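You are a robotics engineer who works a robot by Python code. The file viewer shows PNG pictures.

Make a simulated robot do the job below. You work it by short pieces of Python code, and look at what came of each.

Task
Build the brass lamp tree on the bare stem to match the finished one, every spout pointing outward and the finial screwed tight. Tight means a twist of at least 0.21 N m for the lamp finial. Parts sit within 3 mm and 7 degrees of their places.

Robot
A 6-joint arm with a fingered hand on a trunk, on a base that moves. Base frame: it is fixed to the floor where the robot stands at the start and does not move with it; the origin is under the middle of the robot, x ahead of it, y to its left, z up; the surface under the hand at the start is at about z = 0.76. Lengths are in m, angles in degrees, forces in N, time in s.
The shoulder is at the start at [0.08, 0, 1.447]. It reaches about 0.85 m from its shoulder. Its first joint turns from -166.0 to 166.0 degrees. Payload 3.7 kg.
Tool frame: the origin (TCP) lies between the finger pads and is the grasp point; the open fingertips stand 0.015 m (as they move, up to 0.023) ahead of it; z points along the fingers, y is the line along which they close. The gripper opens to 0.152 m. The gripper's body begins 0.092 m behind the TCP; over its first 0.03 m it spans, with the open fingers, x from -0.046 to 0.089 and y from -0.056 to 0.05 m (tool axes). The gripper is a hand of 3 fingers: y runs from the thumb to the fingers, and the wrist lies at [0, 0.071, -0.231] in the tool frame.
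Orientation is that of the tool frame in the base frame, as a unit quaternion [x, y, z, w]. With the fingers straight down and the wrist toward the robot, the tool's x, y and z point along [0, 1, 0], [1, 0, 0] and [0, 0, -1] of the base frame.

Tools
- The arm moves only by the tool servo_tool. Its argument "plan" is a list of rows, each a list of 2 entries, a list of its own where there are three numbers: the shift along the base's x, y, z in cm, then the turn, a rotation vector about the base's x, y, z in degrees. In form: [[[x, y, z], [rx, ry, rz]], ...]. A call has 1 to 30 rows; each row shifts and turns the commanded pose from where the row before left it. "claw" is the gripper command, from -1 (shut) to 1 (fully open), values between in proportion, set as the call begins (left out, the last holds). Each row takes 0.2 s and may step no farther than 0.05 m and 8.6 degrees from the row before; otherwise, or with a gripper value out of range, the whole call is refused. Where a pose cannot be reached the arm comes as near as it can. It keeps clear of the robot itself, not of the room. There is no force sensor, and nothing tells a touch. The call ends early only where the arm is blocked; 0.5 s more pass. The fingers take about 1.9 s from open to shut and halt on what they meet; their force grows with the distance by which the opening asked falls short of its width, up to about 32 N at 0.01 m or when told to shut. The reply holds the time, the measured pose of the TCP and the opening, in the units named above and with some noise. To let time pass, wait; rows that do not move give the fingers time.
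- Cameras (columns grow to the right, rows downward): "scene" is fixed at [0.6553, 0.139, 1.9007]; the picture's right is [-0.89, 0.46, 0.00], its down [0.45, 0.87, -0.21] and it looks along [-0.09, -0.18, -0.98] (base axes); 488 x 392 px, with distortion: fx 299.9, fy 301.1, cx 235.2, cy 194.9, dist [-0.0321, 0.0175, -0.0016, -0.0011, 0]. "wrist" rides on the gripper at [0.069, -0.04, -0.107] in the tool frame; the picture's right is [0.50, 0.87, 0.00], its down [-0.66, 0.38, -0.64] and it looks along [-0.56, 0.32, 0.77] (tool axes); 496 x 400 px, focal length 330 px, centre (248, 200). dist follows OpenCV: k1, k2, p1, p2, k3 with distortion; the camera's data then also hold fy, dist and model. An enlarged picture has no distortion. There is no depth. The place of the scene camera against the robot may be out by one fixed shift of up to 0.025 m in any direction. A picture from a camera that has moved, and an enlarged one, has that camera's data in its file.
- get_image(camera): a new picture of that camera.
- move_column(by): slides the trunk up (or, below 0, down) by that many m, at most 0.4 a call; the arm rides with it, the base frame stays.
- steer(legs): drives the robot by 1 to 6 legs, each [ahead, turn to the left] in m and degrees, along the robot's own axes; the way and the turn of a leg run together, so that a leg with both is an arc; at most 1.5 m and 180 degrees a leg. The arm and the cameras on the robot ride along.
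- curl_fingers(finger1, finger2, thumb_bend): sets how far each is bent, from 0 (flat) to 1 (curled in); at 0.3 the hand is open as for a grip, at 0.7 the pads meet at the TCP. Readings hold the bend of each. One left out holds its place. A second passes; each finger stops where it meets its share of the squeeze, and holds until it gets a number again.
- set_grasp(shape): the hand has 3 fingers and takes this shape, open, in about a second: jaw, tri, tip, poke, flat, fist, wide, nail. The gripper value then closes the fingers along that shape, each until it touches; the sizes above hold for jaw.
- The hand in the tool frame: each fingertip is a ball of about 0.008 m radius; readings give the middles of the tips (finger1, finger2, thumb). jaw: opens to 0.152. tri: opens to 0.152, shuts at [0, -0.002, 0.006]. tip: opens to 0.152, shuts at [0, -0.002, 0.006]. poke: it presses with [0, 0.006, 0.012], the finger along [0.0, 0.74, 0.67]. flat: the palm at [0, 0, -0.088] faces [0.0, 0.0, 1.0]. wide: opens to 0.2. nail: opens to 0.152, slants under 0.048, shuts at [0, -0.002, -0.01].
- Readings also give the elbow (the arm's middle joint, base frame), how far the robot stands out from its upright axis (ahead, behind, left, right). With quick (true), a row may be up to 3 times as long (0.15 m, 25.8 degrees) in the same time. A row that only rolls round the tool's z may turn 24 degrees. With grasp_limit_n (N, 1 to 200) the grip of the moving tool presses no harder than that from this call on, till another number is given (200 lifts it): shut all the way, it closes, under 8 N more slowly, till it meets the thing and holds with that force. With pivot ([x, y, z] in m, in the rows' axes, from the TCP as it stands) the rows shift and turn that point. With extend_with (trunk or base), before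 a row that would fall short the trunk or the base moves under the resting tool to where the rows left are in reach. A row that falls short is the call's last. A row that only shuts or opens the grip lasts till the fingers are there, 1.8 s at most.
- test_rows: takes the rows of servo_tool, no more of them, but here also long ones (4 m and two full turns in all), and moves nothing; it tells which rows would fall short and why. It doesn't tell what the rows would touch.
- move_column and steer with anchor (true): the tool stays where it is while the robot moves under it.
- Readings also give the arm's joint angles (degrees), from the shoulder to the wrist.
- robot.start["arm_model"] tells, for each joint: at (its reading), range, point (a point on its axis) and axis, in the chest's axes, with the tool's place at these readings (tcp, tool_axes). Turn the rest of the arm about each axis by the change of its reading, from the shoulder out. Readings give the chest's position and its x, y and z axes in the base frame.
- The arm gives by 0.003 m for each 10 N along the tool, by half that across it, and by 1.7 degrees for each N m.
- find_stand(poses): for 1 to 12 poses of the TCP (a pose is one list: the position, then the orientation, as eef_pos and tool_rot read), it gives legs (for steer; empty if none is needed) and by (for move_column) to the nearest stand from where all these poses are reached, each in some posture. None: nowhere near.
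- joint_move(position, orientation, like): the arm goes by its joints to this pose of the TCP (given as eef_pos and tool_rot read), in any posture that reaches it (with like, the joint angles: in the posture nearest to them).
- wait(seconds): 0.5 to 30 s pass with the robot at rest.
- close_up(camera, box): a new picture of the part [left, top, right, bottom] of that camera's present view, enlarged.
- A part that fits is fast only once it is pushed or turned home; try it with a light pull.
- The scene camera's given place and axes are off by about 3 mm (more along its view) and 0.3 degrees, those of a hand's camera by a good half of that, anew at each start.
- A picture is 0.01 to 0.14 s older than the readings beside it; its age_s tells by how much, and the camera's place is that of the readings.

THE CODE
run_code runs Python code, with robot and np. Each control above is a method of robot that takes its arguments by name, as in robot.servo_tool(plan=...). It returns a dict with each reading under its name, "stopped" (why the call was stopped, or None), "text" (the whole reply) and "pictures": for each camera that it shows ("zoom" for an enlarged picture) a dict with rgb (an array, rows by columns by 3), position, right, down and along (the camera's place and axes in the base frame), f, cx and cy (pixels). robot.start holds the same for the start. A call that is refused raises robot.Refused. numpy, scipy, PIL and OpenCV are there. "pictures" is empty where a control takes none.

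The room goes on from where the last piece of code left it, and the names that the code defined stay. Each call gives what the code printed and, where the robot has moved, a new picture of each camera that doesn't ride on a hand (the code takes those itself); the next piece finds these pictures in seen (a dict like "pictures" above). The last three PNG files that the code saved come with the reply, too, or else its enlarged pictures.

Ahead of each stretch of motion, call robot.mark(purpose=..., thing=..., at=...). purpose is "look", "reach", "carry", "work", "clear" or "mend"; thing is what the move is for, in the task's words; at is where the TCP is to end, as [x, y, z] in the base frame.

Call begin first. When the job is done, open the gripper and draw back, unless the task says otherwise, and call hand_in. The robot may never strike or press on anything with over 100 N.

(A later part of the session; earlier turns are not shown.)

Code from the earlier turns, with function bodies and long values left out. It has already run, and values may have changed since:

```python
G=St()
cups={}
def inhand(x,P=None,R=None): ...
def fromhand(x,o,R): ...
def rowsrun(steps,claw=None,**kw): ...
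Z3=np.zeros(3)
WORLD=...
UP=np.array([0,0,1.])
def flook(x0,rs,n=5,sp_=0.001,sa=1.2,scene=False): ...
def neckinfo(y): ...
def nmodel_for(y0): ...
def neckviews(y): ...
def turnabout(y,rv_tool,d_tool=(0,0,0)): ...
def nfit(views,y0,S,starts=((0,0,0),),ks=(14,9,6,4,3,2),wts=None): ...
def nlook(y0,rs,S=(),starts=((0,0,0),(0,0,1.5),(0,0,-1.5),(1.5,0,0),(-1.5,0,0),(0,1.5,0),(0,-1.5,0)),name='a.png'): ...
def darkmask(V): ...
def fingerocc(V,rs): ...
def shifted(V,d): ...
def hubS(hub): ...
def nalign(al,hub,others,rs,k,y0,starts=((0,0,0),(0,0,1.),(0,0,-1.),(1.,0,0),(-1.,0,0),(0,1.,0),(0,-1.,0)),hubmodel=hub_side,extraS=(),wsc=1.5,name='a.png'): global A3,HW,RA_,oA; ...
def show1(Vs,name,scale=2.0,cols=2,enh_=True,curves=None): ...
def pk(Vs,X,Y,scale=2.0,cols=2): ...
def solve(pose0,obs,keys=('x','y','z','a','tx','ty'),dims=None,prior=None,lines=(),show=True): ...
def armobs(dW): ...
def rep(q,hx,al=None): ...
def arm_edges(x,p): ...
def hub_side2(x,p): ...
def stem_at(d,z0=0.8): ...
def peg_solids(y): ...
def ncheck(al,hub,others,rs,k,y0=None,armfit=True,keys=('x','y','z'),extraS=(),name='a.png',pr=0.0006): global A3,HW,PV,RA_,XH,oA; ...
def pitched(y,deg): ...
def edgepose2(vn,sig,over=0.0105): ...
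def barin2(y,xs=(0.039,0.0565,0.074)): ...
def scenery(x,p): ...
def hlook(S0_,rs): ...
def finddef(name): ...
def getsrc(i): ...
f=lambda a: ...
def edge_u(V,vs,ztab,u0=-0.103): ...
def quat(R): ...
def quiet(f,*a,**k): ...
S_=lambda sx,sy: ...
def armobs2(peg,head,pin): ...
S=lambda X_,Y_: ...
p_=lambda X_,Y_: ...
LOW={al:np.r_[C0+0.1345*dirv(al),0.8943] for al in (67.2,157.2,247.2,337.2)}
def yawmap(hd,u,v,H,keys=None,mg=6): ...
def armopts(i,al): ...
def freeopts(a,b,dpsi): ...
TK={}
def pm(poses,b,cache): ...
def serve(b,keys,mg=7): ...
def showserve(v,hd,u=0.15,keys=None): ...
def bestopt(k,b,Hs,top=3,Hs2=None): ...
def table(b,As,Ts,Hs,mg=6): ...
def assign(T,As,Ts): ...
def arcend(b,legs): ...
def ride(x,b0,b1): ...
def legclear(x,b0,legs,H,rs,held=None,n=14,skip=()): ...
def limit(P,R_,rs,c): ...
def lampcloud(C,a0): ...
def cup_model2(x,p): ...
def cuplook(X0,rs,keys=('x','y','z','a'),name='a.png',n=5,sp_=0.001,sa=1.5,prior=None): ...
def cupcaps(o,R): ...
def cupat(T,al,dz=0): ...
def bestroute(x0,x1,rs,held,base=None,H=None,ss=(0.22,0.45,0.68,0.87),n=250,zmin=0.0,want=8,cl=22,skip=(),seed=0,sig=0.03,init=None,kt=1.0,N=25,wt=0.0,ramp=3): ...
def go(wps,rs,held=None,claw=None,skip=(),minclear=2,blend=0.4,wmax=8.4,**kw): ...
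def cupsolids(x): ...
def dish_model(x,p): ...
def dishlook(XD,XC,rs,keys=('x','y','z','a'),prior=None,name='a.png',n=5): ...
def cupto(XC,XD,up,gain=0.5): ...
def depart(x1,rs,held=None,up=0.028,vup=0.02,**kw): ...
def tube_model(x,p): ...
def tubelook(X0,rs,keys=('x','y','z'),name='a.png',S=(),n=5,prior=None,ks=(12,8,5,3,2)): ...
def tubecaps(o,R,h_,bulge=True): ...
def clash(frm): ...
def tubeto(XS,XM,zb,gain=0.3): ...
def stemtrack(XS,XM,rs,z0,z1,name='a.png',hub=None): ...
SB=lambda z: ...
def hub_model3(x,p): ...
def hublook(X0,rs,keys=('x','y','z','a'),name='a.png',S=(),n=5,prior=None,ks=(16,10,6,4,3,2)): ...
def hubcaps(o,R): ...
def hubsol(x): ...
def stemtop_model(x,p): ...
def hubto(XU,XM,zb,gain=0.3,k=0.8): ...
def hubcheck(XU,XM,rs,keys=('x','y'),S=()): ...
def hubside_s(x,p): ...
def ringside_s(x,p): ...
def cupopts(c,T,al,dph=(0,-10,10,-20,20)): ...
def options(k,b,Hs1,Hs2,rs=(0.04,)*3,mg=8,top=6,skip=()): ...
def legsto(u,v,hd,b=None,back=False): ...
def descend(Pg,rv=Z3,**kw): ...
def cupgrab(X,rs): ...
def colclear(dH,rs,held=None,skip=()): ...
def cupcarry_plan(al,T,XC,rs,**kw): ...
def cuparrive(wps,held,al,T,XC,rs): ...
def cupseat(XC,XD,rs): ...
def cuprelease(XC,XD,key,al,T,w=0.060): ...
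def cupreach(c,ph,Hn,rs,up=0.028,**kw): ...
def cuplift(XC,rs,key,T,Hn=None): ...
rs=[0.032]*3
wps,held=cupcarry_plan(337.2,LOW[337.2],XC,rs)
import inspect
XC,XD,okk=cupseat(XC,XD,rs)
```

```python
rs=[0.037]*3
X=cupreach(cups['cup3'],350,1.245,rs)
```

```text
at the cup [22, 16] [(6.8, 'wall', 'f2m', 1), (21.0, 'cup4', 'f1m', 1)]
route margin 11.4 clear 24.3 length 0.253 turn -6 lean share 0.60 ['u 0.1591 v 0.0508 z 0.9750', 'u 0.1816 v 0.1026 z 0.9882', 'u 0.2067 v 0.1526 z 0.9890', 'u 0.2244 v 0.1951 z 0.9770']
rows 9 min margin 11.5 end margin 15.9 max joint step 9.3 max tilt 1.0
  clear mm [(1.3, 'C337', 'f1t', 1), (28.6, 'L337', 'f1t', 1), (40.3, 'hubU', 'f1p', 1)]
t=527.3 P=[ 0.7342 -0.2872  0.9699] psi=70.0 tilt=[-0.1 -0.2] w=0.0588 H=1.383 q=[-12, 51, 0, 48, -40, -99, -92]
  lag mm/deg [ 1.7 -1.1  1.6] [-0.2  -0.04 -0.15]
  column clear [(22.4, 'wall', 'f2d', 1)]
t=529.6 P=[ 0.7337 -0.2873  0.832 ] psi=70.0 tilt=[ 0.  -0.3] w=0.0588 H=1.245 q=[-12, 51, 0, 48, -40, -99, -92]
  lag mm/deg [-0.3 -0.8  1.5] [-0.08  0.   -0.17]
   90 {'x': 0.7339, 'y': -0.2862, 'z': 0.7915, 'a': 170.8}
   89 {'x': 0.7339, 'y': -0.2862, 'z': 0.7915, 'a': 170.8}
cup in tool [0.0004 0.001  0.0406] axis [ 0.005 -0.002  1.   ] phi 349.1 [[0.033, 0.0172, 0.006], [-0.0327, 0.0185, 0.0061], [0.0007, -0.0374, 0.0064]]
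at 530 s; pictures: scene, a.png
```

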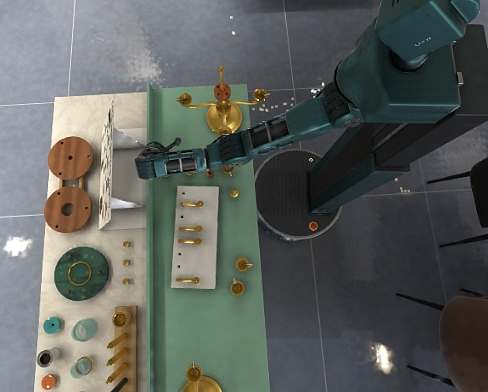

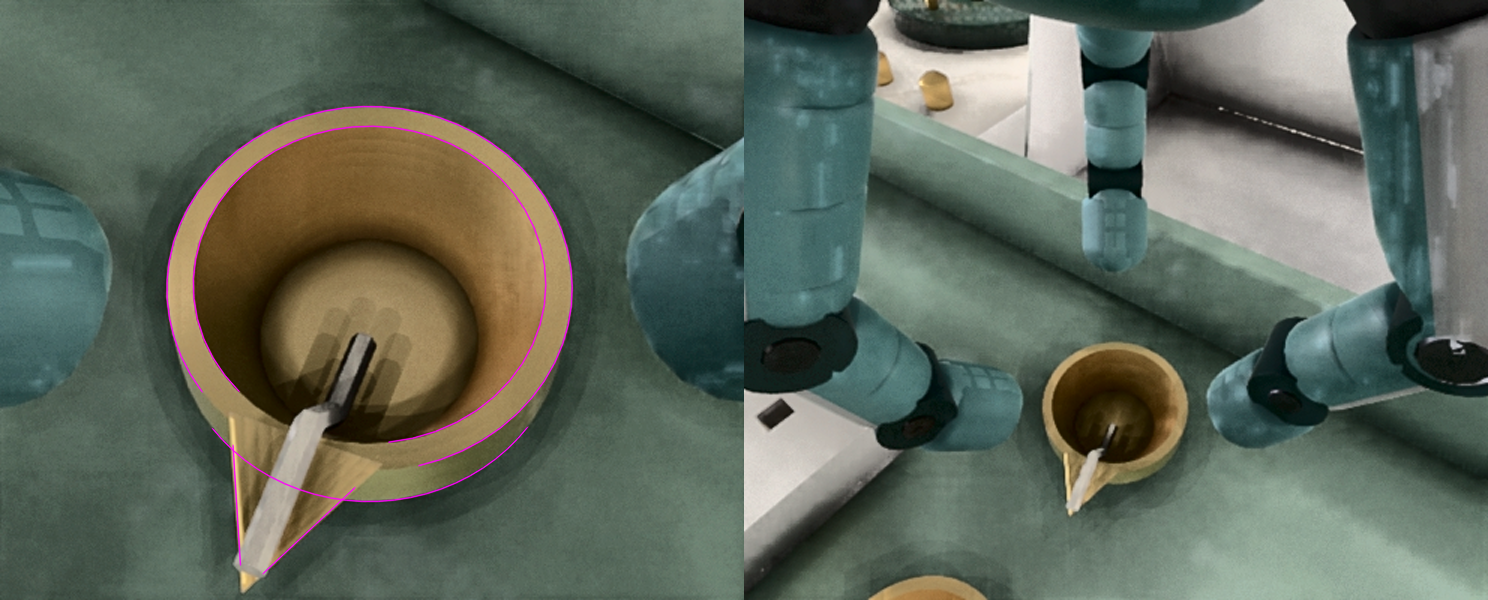

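```python
XC=cupgrab(X,rs); rs=[0.032]*3
XC=cuplift(XC,rs,'cup3',LOW[247.2],1.40)
wps,held=cupcarry_plan(247.2,LOW[247.2],XC,rs)
```

```text
t=530.9 P=[ 0.7329 -0.2865  0.7922] psi=69.9 tilt=[ 0.  -0.1] w=0.0588 H=1.245 q=[-12, 51, 0, 38, -40, -92, -86]
  cmd [ 0.7337 -0.2862  0.7926 70.0643 -0.0117 -0.1327] lag mm [-0.7 -0.  -0.2]
   94 {'x': 0.7335, 'y': -0.286, 'z': 0.7893, 'a': 170.9}
   92 {'x': 0.7335, 'y': -0.286, 'z': 0.7893, 'a': 170.9}
cup in tool [-0.0004  0.0007  0.0029] axis [ 0.002 -0.001  1.   ] phi 349.0 [[0.033, 0.0172, 0.006], [-0.0327, 0.0185, 0.0061], [0.0007, -0.0374, 0.0064]]
t=532.2 P=[ 0.7328 -0.2866  0.7919] psi=70.0 tilt=[ 0.  -0.1] w=0.0441 H=1.245 q=[-12, 51, 0, 38, -40, -92, -86]
tips [[0.0245, 0.0147, 0.0053], [-0.0247, 0.014, 0.0048], [-0.0003, -0.0279, 0.0051]] bend [0.6, 0.6, 0.58]
   73 {'x': 0.7341, 'y': -0.2861, 'z': 0.7894, 'a': 170.5, 'tx': 0.1, 'ty': 0.3}
   72 {'x': 0.7341, 'y': -0.2861, 'z': 0.7894, 'a': 170.4, 'tx': 0.1, 'ty': 0.2}
cup in tool [-0.001   0.0009  0.0024] axis [ 0.007 -0.001  1.   ] phi 349.5 [[0.0245, 0.0147, 0.0053], [-0.0247, 0.014, 0.0048], [-0.0003, -0.0279, 0.0051]]
  column clear [(9.0, 'wall', 'f2m', 1)]
t=534.6 P=[ 0.734  -0.2861  0.9488] psi=70.0 tilt=[ 0.  -0.2] w=0.0428 H=1.402 q=[-12, 52, 0, 38, -40, -92, -86]
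  lag mm/deg [0.3 0.1 0.4] [-0.04  0.02 -0.03]
   52 {'x': 0.7356, 'y': -0.2856, 'z': 0.946, 'a': 170.8, 'tx': 0.6, 'ty': -0.0}
   51 {'x': 0.7356, 'y': -0.2856, 'z': 0.946, 'a': 170.8, 'tx': 0.9, 'ty': 0.2}
cup in tool [-0.0013  0.001   0.0028] axis [0.007 0.009 1.   ] phi 349.2 [[0.024, 0.0143, 0.0061], [-0.0247, 0.014, 0.0048], [-0.0003, -0.0279, 0.0051]]
route margin 8.0 clear 30.5 length 0.513 turn -284 lean share 0.75 ['u 0.2752 v 0.1292 z 0.9504', 'u 0.2393 v 0.0221 z 0.9737', 'u 0.1621 v -0.0538 z 0.9860', 'u 0.0674 v -0.1031 z 0.9704']
rows 26 min margin 7.9 end margin 29.2 max joint step 10.6 max tilt 41.0
  clear mm [(26.1, 'L245', 'held', 24), (29.6, 'hubU', 'f2p', 24), (30.2, 'C337', 'thd', 16)]
  bench (0.148, 'held', 1)
every row is in reach
at 535 s; pictures: scene, a.png
```

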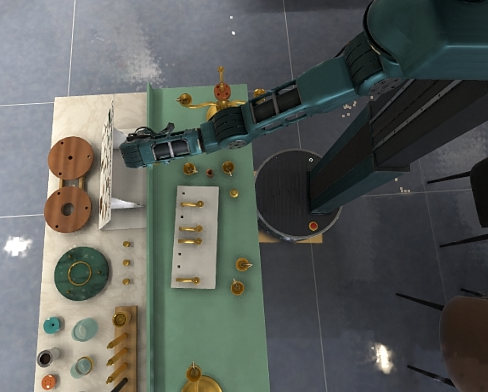

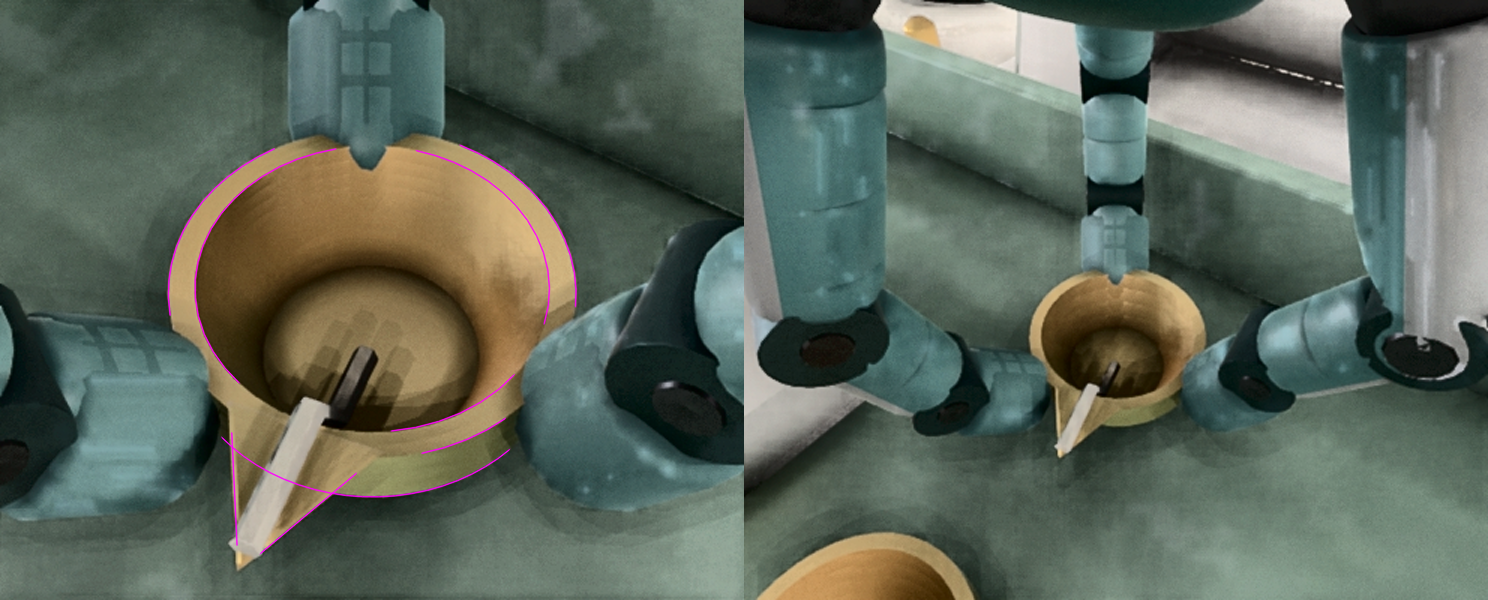

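```python
XC,XD=cuparrive(wps,held,247.2,LOW[247.2],XC,rs)
```

```text
rows 30 min margin 7.9 end margin 29.2 max joint step 9.1 max tilt 41.1
  clear mm [(10.4, 'L245', 'held', 30), (29.7, 'hubU', 'f2p', 28), (30.2, 'C337', 'thd', 19)]
t=541.1 P=[ 0.3748 -0.5083  0.9553] psi=-213.5 tilt=[-0.2 -0.6] w=0.0421 H=1.402 q=[50, 21, 0, 96, 27, -86, 142]
  lag mm/deg [ 0.1 -0.7  3. ] [ 0.04 -0.29  0.01]
   68 {'x': 0.3743, 'y': -0.5066, 'z': 0.9522, 'a': -113.4, 'tx': -0.7, 'ty': -0.5}
   67 {'x': 0.3743, 'y': -0.5066, 'z': 0.9522, 'a': -113.4, 'tx': -0.7, 'ty': -0.5}
cup in tool [-0.0012  0.0014  0.0031] axis [ 0.008 -0.003  1.   ] phi 349.9 [[0.024, 0.0143, 0.0061], [-0.0246, 0.0139, 0.0054], [-0.0003, -0.0279, 0.0051]]
   40 {'x': 0.3706, 'y': -0.5217, 'a': 247.2}
   38 {'x': 0.3706, 'y': -0.5217, 'a': 246.1}
foot minus dish: out -15.1 left -2.0 up 26.4  yaw -0.6 tilt [-0.7 -0.5]
   44 {'x': 0.3706, 'y': -0.5221, 'z': 0.8953, 'a': 247.1}
   44 {'x': 0.3706, 'y': -0.5219, 'z': 0.8947, 'a': 247.2}
foot minus dish: out -15.5 left -2.2 up 24.9  yaw -0.5 tilt [-0.7 -0.5]
at 541 s; pictures: scene, a.png
```

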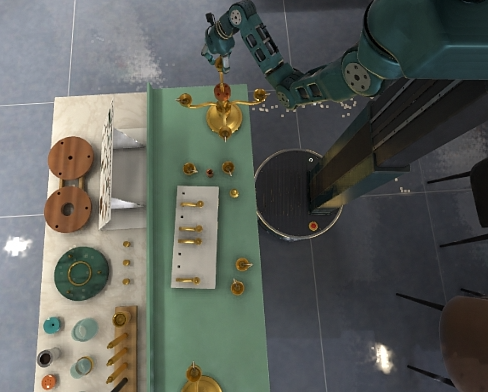

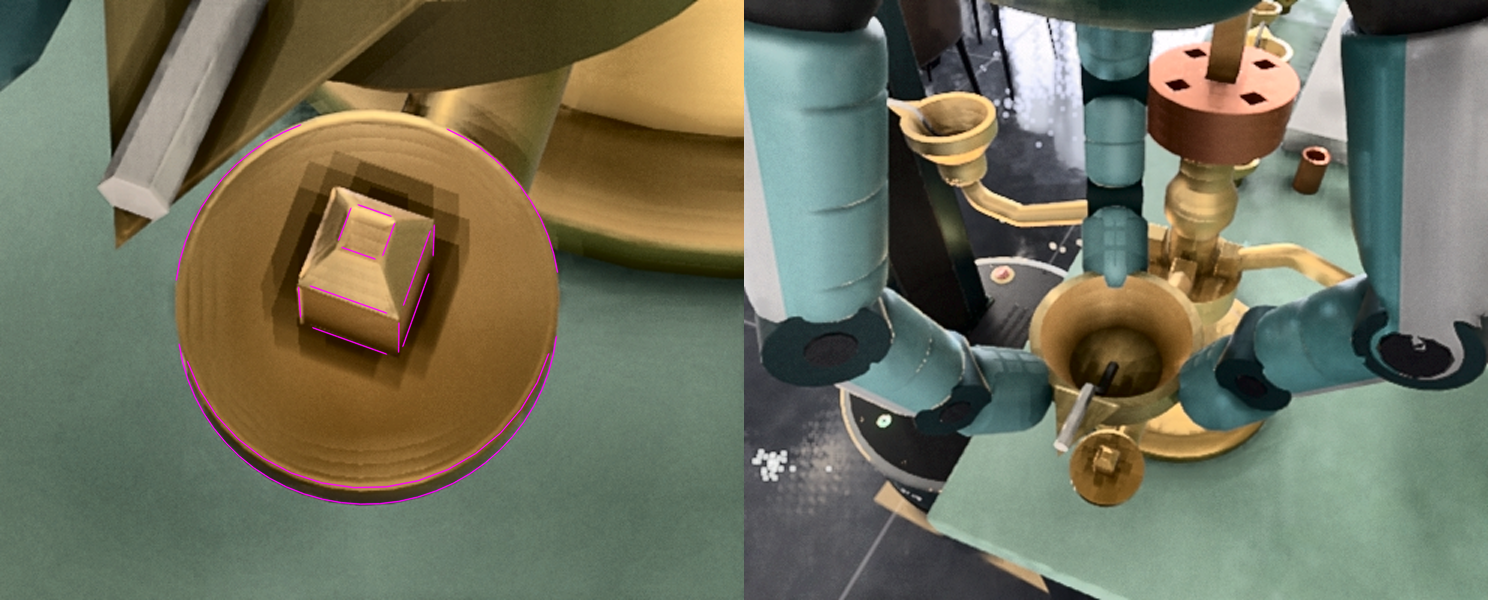

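```python
XC,XD,okk=cupseat(XC,XD,rs);print(okk)
```

```text
t=542.4 P=[ 0.3699 -0.5223  0.9416] psi=-213.0 tilt=[ 0.3 -0.3] w=0.0422 H=1.402 q=[51, 23, 0, 90, 28, -84, 139]
  cmd [   0.371    -0.5238    0.9424 -213.1093    0.3493   -0.353 ] lag mm [-1.2  0.9 -1.2]
   67 {'x': 0.3694, 'y': -0.5207, 'z': 0.9387, 'a': -112.9, 'tx': -0.2, 'ty': -0.1}
   66 {'x': 0.3694, 'y': -0.5206, 'z': 0.9386, 'a': -112.9, 'tx': -0.1, 'ty': -0.2}
cup in tool [-0.0011  0.0013  0.003 ] axis [ 0.008 -0.002  1.   ] phi 349.9 [[0.024, 0.0143, 0.0061], [-0.0239, 0.0136, 0.0057], [-0.0003, -0.0279, 0.0051]]
   19 {'x': 0.3722, 'y': -0.5222}
   18 {'x': 0.3723, 'y': -0.5222}
foot minus dish: out -0.2 left -3.1 up 11.4  yaw 0.1 tilt [-0.2 -0.1]
CHECK
False
at 542 s; pictures: scene, a.png
```

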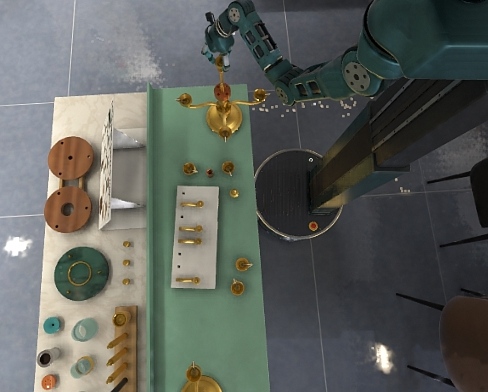

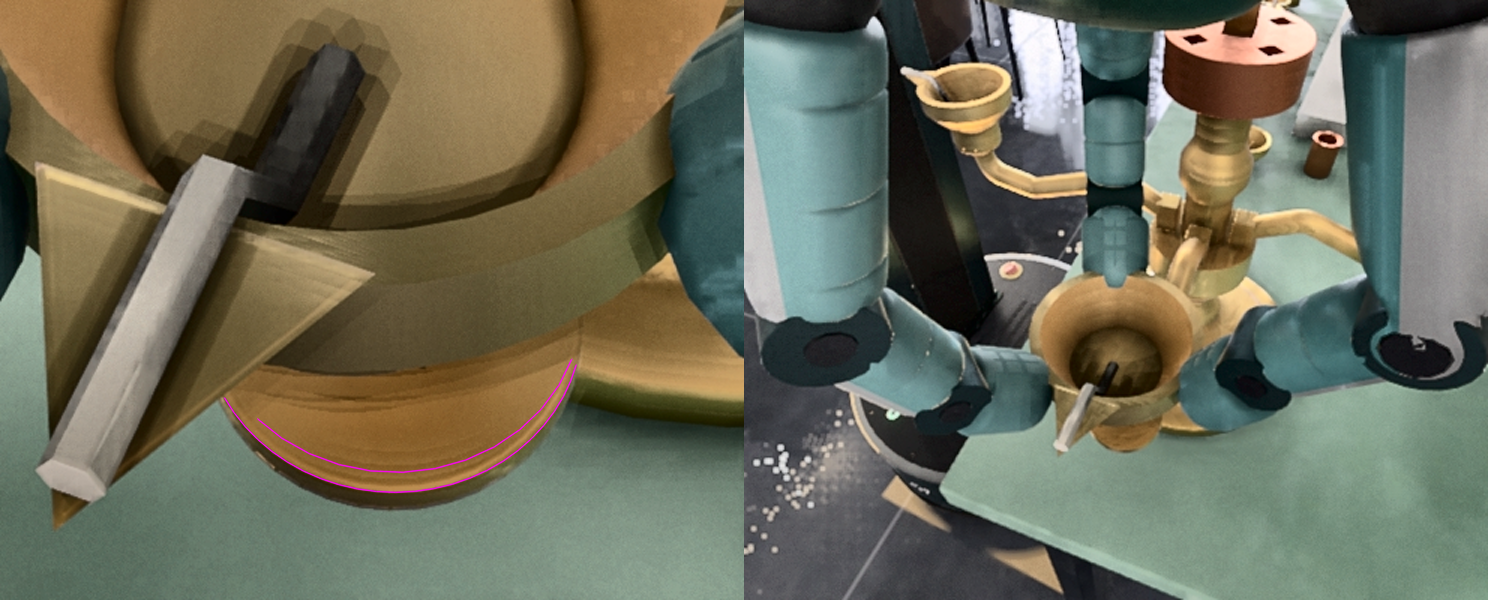

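```python
for dx,dy in [(0,0),(0.0005,-0.0015),(0.001,-0.0025)]:
    X1,e=dishlook(dict(XD,x=0.3706+dx,y=-0.5219+dy,pin=0),XC,rs,keys=('x','y'),name='a.png' if dy<-0.002 else None)
    print(X1)
```

```text
   16 {'x': 0.3723, 'y': -0.5222}
   16 {'x': 0.3723, 'y': -0.5222}
foot minus dish: out -0.2 left -3.1 up 11.4  yaw 0.1 tilt [-0.2 -0.1]
{'x': np.float64(0.37225723543058176), 'y': np.float64(-0.5221566493758344), 'z': np.float64(0.8953050554840073), 'a': np.float64(247.0511408952507), 'tx': 0, 'ty': 0, 'sc': 15.73138626426981, 'pin': 0}
   21 {'x': 0.3722, 'y': -0.5222}
   16 {'x': 0.372, 'y': -0.5233}
foot minus dish: out -0.2 left -3.1 up 11.4  yaw 0.1 tilt [-0.2 -0.1]
{'x': np.float64(0.3722485431374291), 'y': np.float64(-0.522156089285613), 'z': np.float64(0.8953050554840073), 'a': np.float64(247.0511408952507), 'tx': 0, 'ty': 0, 'sc': 21.160490431281637, 'pin': 0}
   14 {'x': 0.3721, 'y': -0.5233}
   11 {'x': 0.372, 'y': -0.5233}
foot minus dish: out -1.3 left -3.4 up 11.4  yaw 0.1 tilt [-0.2 -0.1]
{'x': np.float64(0.372087193412752), 'y': np.float64(-0.5233071241043633), 'z': np.float64(0.8953050554840073), 'a': np.float64(247.0511408952507), 'tx': 0, 'ty': 0, 'sc': 13.792683907719859, 'pin': 0}
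at 542 s; pictures: a.png
```

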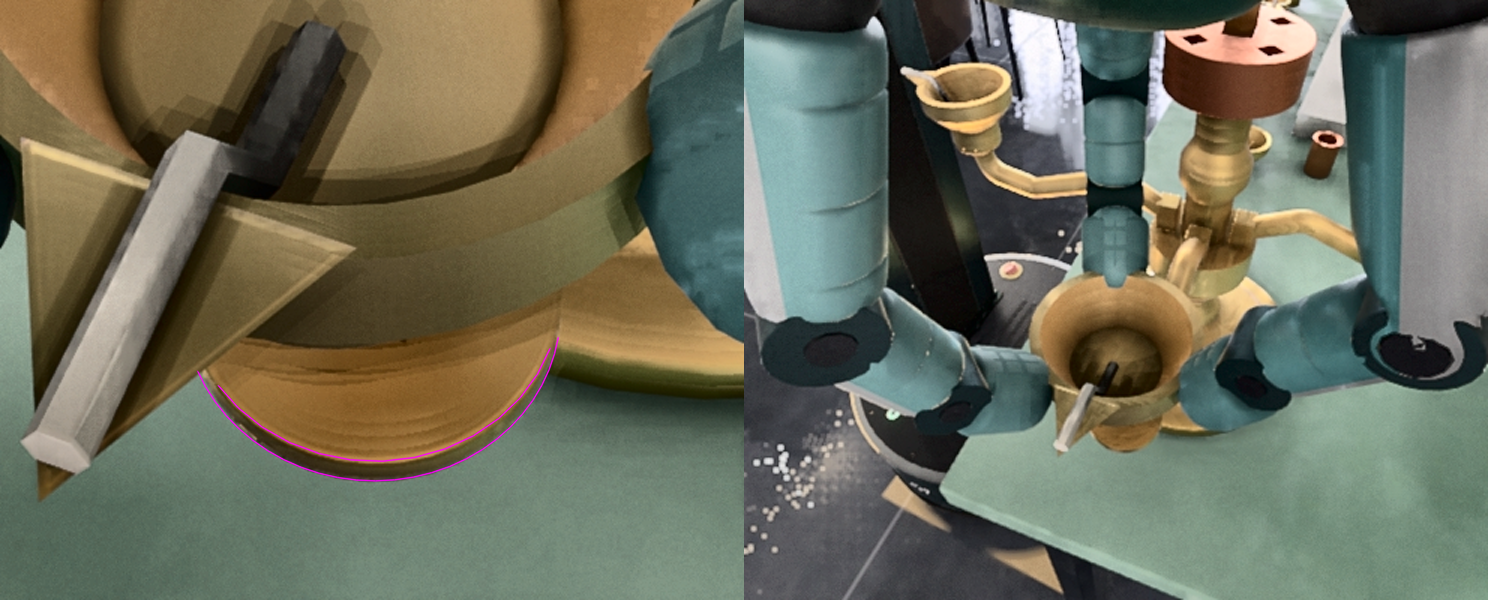

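```python
def cupseat2(XC,XD,rs,w1=0.0):
    oC,RC=inhand(XC);KK=('x','y','z','a','tx','ty')
    robot.mark(purpose='work',thing='cup',at=[float(v) for v in G.cmd[:3]-UP*0.012])
    d,rv=cupto(XC,XD,0.005,0.0);dl=d*[1,1,0]
    rowsrun([(dl*0.8+UP*d[2]*w1,rv),(dl*0.2+UP*d[2]*(0.15-w1),Z3),(UP*d[2]*0.35,Z3),(UP*d[2]*0.32,Z3),(UP*d[2]*0.18,Z3)])
    XC=cuplook(fromhand(XC,oC,RC),rs,keys=KK,name=None,n=3);o2,R2_=inhand(XC);h_=XC['z']-0.032-XD['z'];print('foot above dish %.1f'%(h_*1e3),'moved in hand',((o2-oC)*1e3).round(1))
    if h_>0.0082 or abs(o2[2]-oC[2])>0.0012:
        dishlook(dict(XD,pin=0),XC,rs,keys=('x','y'));print('CHECK');return XC,XD,False
    dz=h_+0.0008;rowsrun([(-UP*dz*w,Z3) for w in (0.25,0.37,0.26,0.12)])
    XC=cuplook(fromhand(XC,o2,R2_),rs,keys=KK,n=3);h_=XC['z']-0.032-XD['z'];print('foot above dish %.1f'%(h_*1e3));return XC,XD,h_<0.0015
XD=dict(XD,x=X1['x'],y=X1['y'])
XC,XD,okk=cupseat2(XC,XD,rs);print(okk)
```

```text
t=543.9 P=[ 0.3723 -0.5252  0.9355] psi=-212.9 tilt=[ 0.3 -0.2] w=0.0429 H=1.402 q=[51, 24, 0, 88, 28, -82, 138]
  cmd [   0.3737   -0.5264    0.936  -213.1964    0.44     -0.2907] lag mm [-1.3  0.6 -0.3]
   61 {'x': 0.3719, 'y': -0.5235, 'z': 0.9324, 'a': -112.9, 'tx': 0.1, 'ty': -0.2}
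   60 {'x': 0.3719, 'y': -0.5235, 'z': 0.9324, 'a': -112.9, 'tx': 0.1, 'ty': -0.2}
cup in tool [-0.0012  0.0013  0.0031] axis [ 0.003 -0.003  1.   ] phi 350.0 [[0.024, 0.0143, 0.0061], [-0.0243, 0.0145, 0.0053], [-0.0003, -0.0279, 0.0051]]
foot above dish 5.1 moved in hand [-0.1 -0.   0.1]
t=545.4 P=[ 0.3742 -0.5258  0.9296] psi=-213.0 tilt=[ 0.4 -0.2] w=0.043 H=1.402 q=[50, 23, 0, 87, 28, -81, 138]
  cmd [   0.3737   -0.5264    0.9301 -213.1964    0.44     -0.2907] lag mm [ 0.3  0.5 -1. ]
   60 {'x': 0.3738, 'y': -0.524, 'z': 0.9266, 'a': -112.9, 'tx': 0.6, 'ty': 0.1}
   57 {'x': 0.3738, 'y': -0.524, 'z': 0.9266, 'a': -112.9, 'tx': 0.6, 'ty': -0.0}
cup in tool [-0.0012  0.0013  0.003 ] axis [-0.     0.005  1.   ] phi 350.0 [[0.024, 0.0143, 0.0061], [-0.0243, 0.0145, 0.0053], [-0.0003, -0.0279, 0.0051]]
foot above dish -0.7
True
at 545 s; pictures: scene, a.png
```

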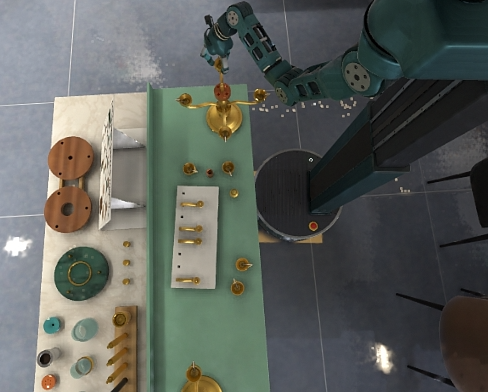

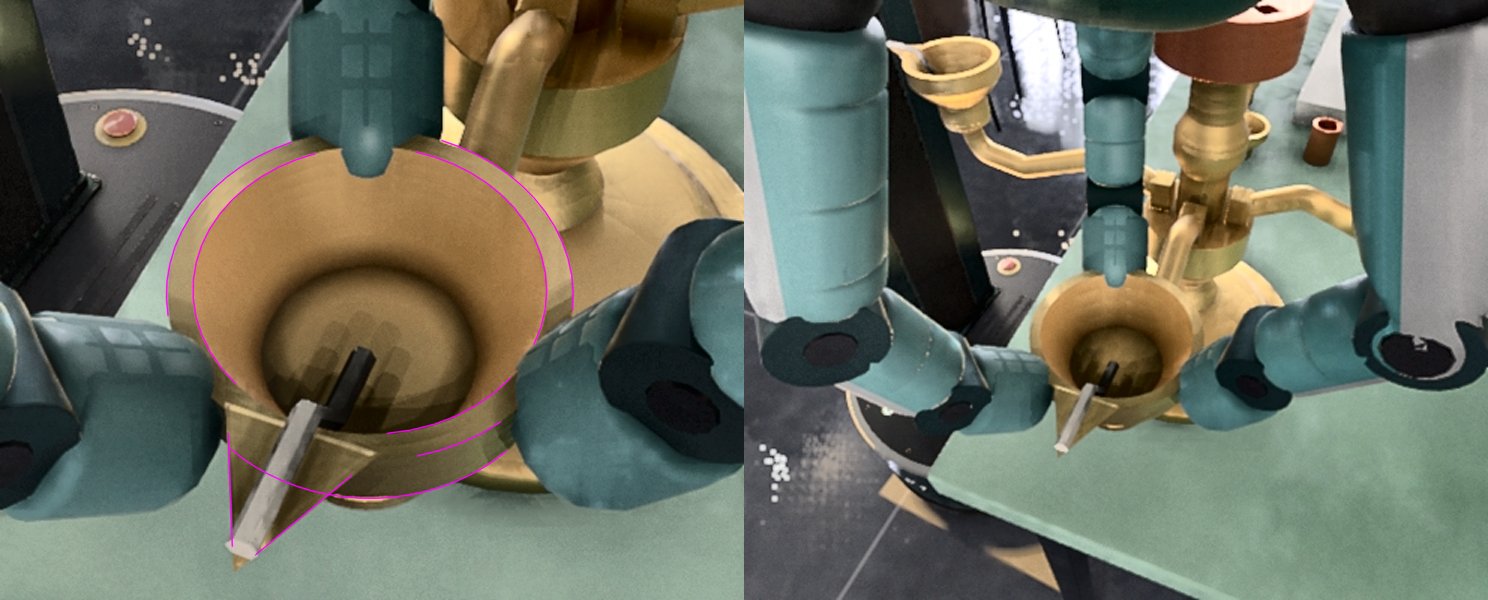

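```python
Xr=cuprelease(XC,XD,'C247',247.2,LOW[247.2],0.058)
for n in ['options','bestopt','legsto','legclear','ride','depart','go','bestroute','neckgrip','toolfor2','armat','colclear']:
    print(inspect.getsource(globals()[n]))
print(list(WORLD.keys()))
print(list(TK.keys()))
```

```text
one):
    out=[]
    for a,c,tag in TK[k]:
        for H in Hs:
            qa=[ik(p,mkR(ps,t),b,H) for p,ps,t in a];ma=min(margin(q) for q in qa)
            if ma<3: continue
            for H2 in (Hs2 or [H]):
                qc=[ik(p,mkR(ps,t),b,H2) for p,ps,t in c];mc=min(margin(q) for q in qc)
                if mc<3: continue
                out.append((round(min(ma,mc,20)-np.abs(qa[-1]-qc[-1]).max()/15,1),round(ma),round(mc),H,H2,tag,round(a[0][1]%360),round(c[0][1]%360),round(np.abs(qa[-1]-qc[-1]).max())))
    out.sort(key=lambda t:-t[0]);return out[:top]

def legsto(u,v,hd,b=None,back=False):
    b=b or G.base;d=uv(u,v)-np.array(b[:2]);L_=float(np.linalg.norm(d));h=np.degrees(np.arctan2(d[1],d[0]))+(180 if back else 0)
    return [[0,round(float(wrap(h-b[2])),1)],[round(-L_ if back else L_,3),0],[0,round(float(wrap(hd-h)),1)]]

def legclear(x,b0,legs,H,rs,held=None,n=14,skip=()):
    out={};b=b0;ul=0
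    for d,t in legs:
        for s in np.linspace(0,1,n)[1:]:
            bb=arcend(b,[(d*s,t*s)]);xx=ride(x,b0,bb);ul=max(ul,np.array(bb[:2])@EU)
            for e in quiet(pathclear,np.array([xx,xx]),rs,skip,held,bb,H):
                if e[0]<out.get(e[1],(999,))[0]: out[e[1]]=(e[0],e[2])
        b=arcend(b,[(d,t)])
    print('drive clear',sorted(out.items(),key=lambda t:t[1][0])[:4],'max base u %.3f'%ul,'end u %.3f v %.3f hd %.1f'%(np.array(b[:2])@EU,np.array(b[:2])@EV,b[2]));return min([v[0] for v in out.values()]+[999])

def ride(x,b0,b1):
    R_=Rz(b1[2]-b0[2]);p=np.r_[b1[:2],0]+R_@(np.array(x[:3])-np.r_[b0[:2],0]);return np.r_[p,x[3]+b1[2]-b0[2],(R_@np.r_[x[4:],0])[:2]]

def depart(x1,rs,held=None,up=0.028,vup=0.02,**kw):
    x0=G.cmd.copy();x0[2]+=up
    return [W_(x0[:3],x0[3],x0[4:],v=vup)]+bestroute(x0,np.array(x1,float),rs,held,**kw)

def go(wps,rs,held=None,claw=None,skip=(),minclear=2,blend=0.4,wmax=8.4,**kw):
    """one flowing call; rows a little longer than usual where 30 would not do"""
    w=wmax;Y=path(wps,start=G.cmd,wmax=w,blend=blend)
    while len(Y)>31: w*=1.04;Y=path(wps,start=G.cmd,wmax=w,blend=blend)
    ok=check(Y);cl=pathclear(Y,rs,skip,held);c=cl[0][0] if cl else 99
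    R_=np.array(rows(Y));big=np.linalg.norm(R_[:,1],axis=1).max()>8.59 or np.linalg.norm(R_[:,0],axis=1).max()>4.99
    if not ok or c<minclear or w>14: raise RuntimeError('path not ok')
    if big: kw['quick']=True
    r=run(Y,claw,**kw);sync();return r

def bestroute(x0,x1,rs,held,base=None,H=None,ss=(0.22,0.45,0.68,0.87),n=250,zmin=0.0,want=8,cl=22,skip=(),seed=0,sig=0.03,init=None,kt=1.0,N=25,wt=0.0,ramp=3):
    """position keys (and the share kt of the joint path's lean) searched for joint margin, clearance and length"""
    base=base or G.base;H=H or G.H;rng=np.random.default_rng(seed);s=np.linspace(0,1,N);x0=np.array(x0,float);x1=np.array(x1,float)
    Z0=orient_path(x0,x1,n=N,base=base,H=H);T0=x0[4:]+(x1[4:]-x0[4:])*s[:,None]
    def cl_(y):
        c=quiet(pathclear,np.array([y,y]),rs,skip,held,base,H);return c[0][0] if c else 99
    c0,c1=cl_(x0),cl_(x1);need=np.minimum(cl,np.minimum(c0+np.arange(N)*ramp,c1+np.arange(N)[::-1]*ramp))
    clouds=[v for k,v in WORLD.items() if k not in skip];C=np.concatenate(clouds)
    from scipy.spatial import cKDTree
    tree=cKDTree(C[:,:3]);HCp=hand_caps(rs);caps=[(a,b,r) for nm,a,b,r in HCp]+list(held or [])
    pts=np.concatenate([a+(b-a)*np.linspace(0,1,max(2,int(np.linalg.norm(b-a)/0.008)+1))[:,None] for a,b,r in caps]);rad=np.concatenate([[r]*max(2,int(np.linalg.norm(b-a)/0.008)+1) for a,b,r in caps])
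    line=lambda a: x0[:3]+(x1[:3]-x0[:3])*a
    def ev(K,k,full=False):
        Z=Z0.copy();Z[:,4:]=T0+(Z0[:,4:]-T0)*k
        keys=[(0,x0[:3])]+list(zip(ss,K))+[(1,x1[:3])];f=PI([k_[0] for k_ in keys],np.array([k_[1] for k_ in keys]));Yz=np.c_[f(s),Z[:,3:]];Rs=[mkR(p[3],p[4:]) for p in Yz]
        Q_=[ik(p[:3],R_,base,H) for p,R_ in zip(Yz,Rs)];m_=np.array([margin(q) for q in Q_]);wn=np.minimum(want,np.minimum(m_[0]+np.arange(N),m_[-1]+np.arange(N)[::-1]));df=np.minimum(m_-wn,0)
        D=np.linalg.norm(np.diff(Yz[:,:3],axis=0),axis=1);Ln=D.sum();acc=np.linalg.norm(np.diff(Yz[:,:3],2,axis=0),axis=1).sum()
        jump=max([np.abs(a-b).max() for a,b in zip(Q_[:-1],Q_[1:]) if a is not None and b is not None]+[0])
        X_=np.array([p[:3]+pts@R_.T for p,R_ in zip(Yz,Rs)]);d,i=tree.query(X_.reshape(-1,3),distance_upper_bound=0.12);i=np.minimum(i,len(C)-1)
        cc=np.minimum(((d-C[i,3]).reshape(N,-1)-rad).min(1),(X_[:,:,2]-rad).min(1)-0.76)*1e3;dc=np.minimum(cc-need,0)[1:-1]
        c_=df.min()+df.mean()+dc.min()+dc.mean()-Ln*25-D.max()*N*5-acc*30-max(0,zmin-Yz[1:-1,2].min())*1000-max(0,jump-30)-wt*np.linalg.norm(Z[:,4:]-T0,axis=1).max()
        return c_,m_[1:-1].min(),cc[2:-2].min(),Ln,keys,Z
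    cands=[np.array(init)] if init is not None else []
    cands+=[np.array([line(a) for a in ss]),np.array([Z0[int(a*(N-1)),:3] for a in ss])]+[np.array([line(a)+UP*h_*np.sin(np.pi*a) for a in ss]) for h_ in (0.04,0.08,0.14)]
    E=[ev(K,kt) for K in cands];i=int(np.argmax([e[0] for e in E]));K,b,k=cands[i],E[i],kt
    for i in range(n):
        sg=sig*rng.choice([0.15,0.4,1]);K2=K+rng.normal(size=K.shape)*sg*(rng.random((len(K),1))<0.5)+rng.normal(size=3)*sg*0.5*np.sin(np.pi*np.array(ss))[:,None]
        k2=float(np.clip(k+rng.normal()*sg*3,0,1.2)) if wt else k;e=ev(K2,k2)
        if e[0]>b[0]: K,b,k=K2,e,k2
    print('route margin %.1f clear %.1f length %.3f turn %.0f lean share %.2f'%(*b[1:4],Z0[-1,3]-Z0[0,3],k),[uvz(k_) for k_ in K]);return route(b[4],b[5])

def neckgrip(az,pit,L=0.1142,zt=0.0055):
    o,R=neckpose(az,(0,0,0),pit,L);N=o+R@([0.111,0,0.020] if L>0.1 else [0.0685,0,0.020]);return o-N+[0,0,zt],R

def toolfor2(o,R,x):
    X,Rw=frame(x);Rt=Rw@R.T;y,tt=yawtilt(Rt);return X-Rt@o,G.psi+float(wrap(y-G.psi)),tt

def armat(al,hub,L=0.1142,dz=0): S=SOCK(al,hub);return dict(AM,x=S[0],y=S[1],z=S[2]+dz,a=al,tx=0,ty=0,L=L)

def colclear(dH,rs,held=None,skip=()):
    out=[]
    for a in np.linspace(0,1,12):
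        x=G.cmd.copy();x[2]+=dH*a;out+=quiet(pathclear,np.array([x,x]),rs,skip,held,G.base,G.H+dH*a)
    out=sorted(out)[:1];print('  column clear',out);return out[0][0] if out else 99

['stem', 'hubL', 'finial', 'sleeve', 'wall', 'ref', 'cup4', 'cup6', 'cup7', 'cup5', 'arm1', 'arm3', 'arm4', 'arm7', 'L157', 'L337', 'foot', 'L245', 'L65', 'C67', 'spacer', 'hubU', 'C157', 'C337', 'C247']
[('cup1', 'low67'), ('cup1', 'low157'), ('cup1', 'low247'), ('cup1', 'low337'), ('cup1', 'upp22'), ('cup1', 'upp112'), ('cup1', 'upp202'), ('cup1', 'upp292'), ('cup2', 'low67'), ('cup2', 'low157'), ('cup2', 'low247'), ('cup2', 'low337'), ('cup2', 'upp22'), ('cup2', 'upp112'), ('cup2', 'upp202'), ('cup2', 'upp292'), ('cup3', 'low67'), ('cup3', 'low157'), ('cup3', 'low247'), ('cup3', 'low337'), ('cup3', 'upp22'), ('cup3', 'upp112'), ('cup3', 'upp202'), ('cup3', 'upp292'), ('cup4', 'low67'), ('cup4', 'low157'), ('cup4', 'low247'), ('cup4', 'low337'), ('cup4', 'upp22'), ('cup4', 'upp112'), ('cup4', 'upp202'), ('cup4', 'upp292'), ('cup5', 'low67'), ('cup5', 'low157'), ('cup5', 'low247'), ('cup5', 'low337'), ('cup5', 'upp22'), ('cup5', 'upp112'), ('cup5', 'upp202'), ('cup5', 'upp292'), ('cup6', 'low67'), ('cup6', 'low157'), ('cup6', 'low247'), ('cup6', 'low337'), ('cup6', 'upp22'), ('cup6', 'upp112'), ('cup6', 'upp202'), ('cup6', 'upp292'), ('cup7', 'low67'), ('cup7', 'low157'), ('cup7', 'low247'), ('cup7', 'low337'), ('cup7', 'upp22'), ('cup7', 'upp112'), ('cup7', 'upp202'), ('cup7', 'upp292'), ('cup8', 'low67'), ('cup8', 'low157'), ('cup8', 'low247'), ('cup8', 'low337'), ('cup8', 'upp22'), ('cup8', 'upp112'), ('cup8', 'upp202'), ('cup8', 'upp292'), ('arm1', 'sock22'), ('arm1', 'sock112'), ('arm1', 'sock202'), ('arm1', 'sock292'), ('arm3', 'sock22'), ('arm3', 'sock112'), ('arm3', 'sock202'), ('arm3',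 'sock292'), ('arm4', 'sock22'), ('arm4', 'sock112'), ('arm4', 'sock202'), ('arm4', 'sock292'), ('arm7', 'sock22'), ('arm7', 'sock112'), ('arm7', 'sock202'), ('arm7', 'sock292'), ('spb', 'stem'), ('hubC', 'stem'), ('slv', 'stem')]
at 547 s; pictures: scene, b.png
```

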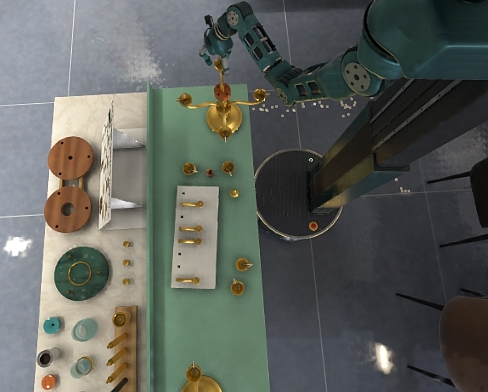

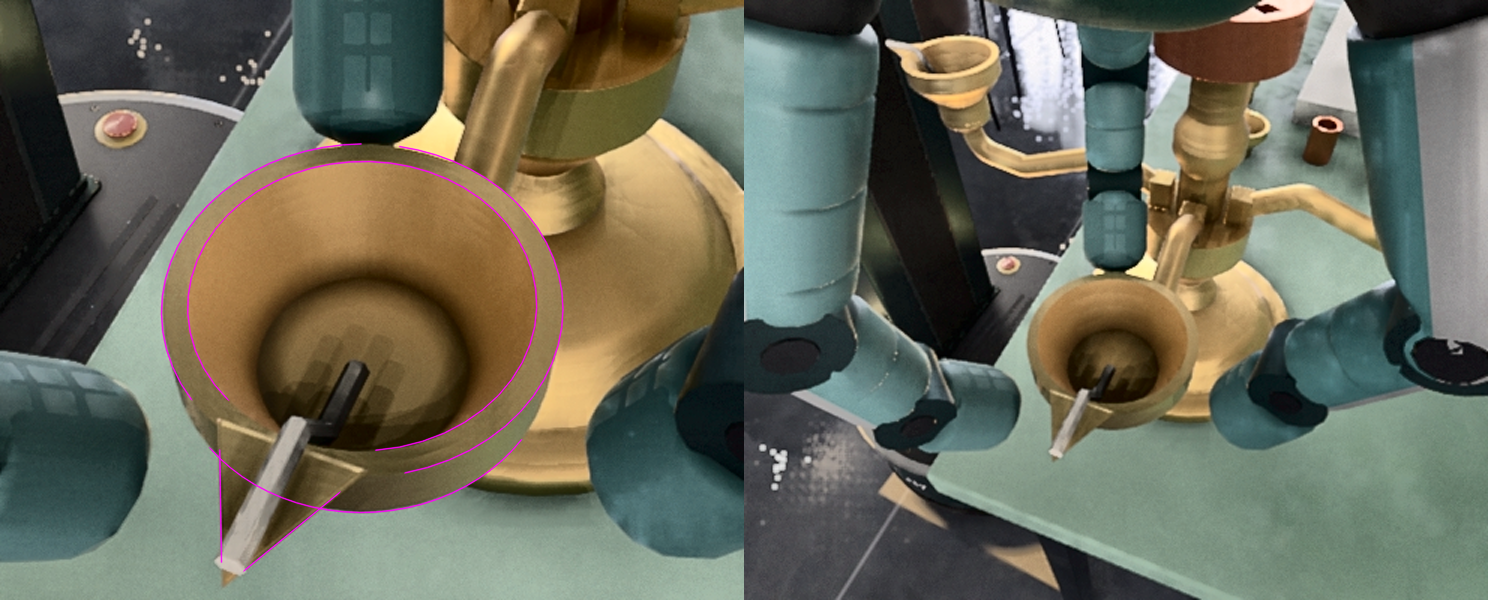

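```python
for i in range(250,420):
    try: s=getsrc(i)
    except Exception as e: continue
    fl=[k for k in ('neckgrip(','tray_model','grip(','curl(','rowsrun(','run(','ncheck(','nlook(','steer(') if k in s]
    if fl: print(i,len(s),fl)
```

```text
250 119 ['rowsrun(', 'run(']
251 133 ['rowsrun(', 'run(']
254 1116 ['run(']
264 1212 ['tray_model', 'run(']
266 196 ['rowsrun(', 'run(']
271 340 ['rowsrun(', 'run(']
272 313 ['tray_model']
278 395 ['run(', 'steer(']
294 1574 ['neckgrip(', 'grip(']
295 957 ['neckgrip(', 'grip(']
296 907 ['neckgrip(', 'grip(']
298 671 ['steer(']
299 619 ['rowsrun(', 'run(']
300 255 ['rowsrun(', 'run(']
302 883 ['run(']
305 202 ['rowsrun(', 'run(']
307 1099 ['neckgrip(', 'grip(']
308 479 ['run(']
309 412 ['neckgrip(', 'grip(', 'rowsrun(', 'run(']
310 399 ['grip(']
311 333 ['rowsrun(', 'run(']
312 1794 ['nlook(']
313 414 ['nlook(']
314 434 ['run(', 'nlook(']
320 4351 ['rowsrun(', 'run(', 'ncheck(']
321 208 ['rowsrun(', 'run(', 'ncheck(']
322 183 ['rowsrun(', 'run(', 'ncheck(']
323 156 ['ncheck(']
324 237 ['rowsrun(', 'run(', 'ncheck(']
325 1173 ['neckgrip(', 'grip(']
326 755 ['grip(']
328 942 ['grip(', 'run(']
329 367 ['steer(']
331 570 ['rowsrun(', 'run(']
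332 1323 ['tray_model']
333 531 ['rowsrun(', 'run(']
334 380 ['rowsrun(', 'run(']
335 238 ['rowsrun(', 'run(']
336 363 ['rowsrun(', 'run(']
337 287 ['rowsrun(', 'run(']
338 118 ['rowsrun(', 'run(']
340 191 ['rowsrun(', 'run(']
341 275 ['rowsrun(', 'run(']
342 268 ['rowsrun(', 'run(']
343 87 ['grip(']
344 195 ['rowsrun(', 'run(']
351 362 ['rowsrun(', 'run(']
358 668 ['run(']
361 431 ['rowsrun(', 'run(']
363 395 ['rowsrun(', 'run(']
364 895 ['neckgrip(', 'grip(']
368 611 ['run(']
370 382 ['steer(']
372 636 ['neckgrip(', 'grip(', 'rowsrun(', 'run(']
373 695 ['neckgrip(', 'grip(', 'rowsrun(', 'run(']
374 467 ['rowsrun(', 'run(']
375 131 ['nlook(']
376 504 ['nlook(']
379 510 ['nlook(', 'steer(']
380 268 ['run(']
383 478 ['rowsrun(', 'run(', 'ncheck(']
384 298 ['rowsrun(', 'run(', 'ncheck(']
387 266 ['rowsrun(', 'run(', 'ncheck(']
388 367 ['rowsrun(', 'run(', 'ncheck(']
389 218 ['rowsrun(', 'run(', 'ncheck(']
390 234 ['rowsrun(', 'run(', 'ncheck(']
391 374 ['tray_model']
393 2526 ['neckgrip(', 'grip(']
397 2007 ['grip(', 'run(']
403 777 ['run(', 'steer(']
404 1141 ['rowsrun(', 'run(']
405 307 ['rowsrun(', 'run(']
406 736 ['grip(']
407 2771 ['rowsrun(', 'run(']
410 1731 ['run(']
412 632 ['rowsrun(', 'run(']
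413 400 ['rowsrun(', 'run(']
414 306 ['rowsrun(', 'run(']
415 726 ['grip(']
418 977 ['rowsrun(', 'run(']
419 174 ['grip(']
at 547 s; pictures: none, as the robot has not moved
```

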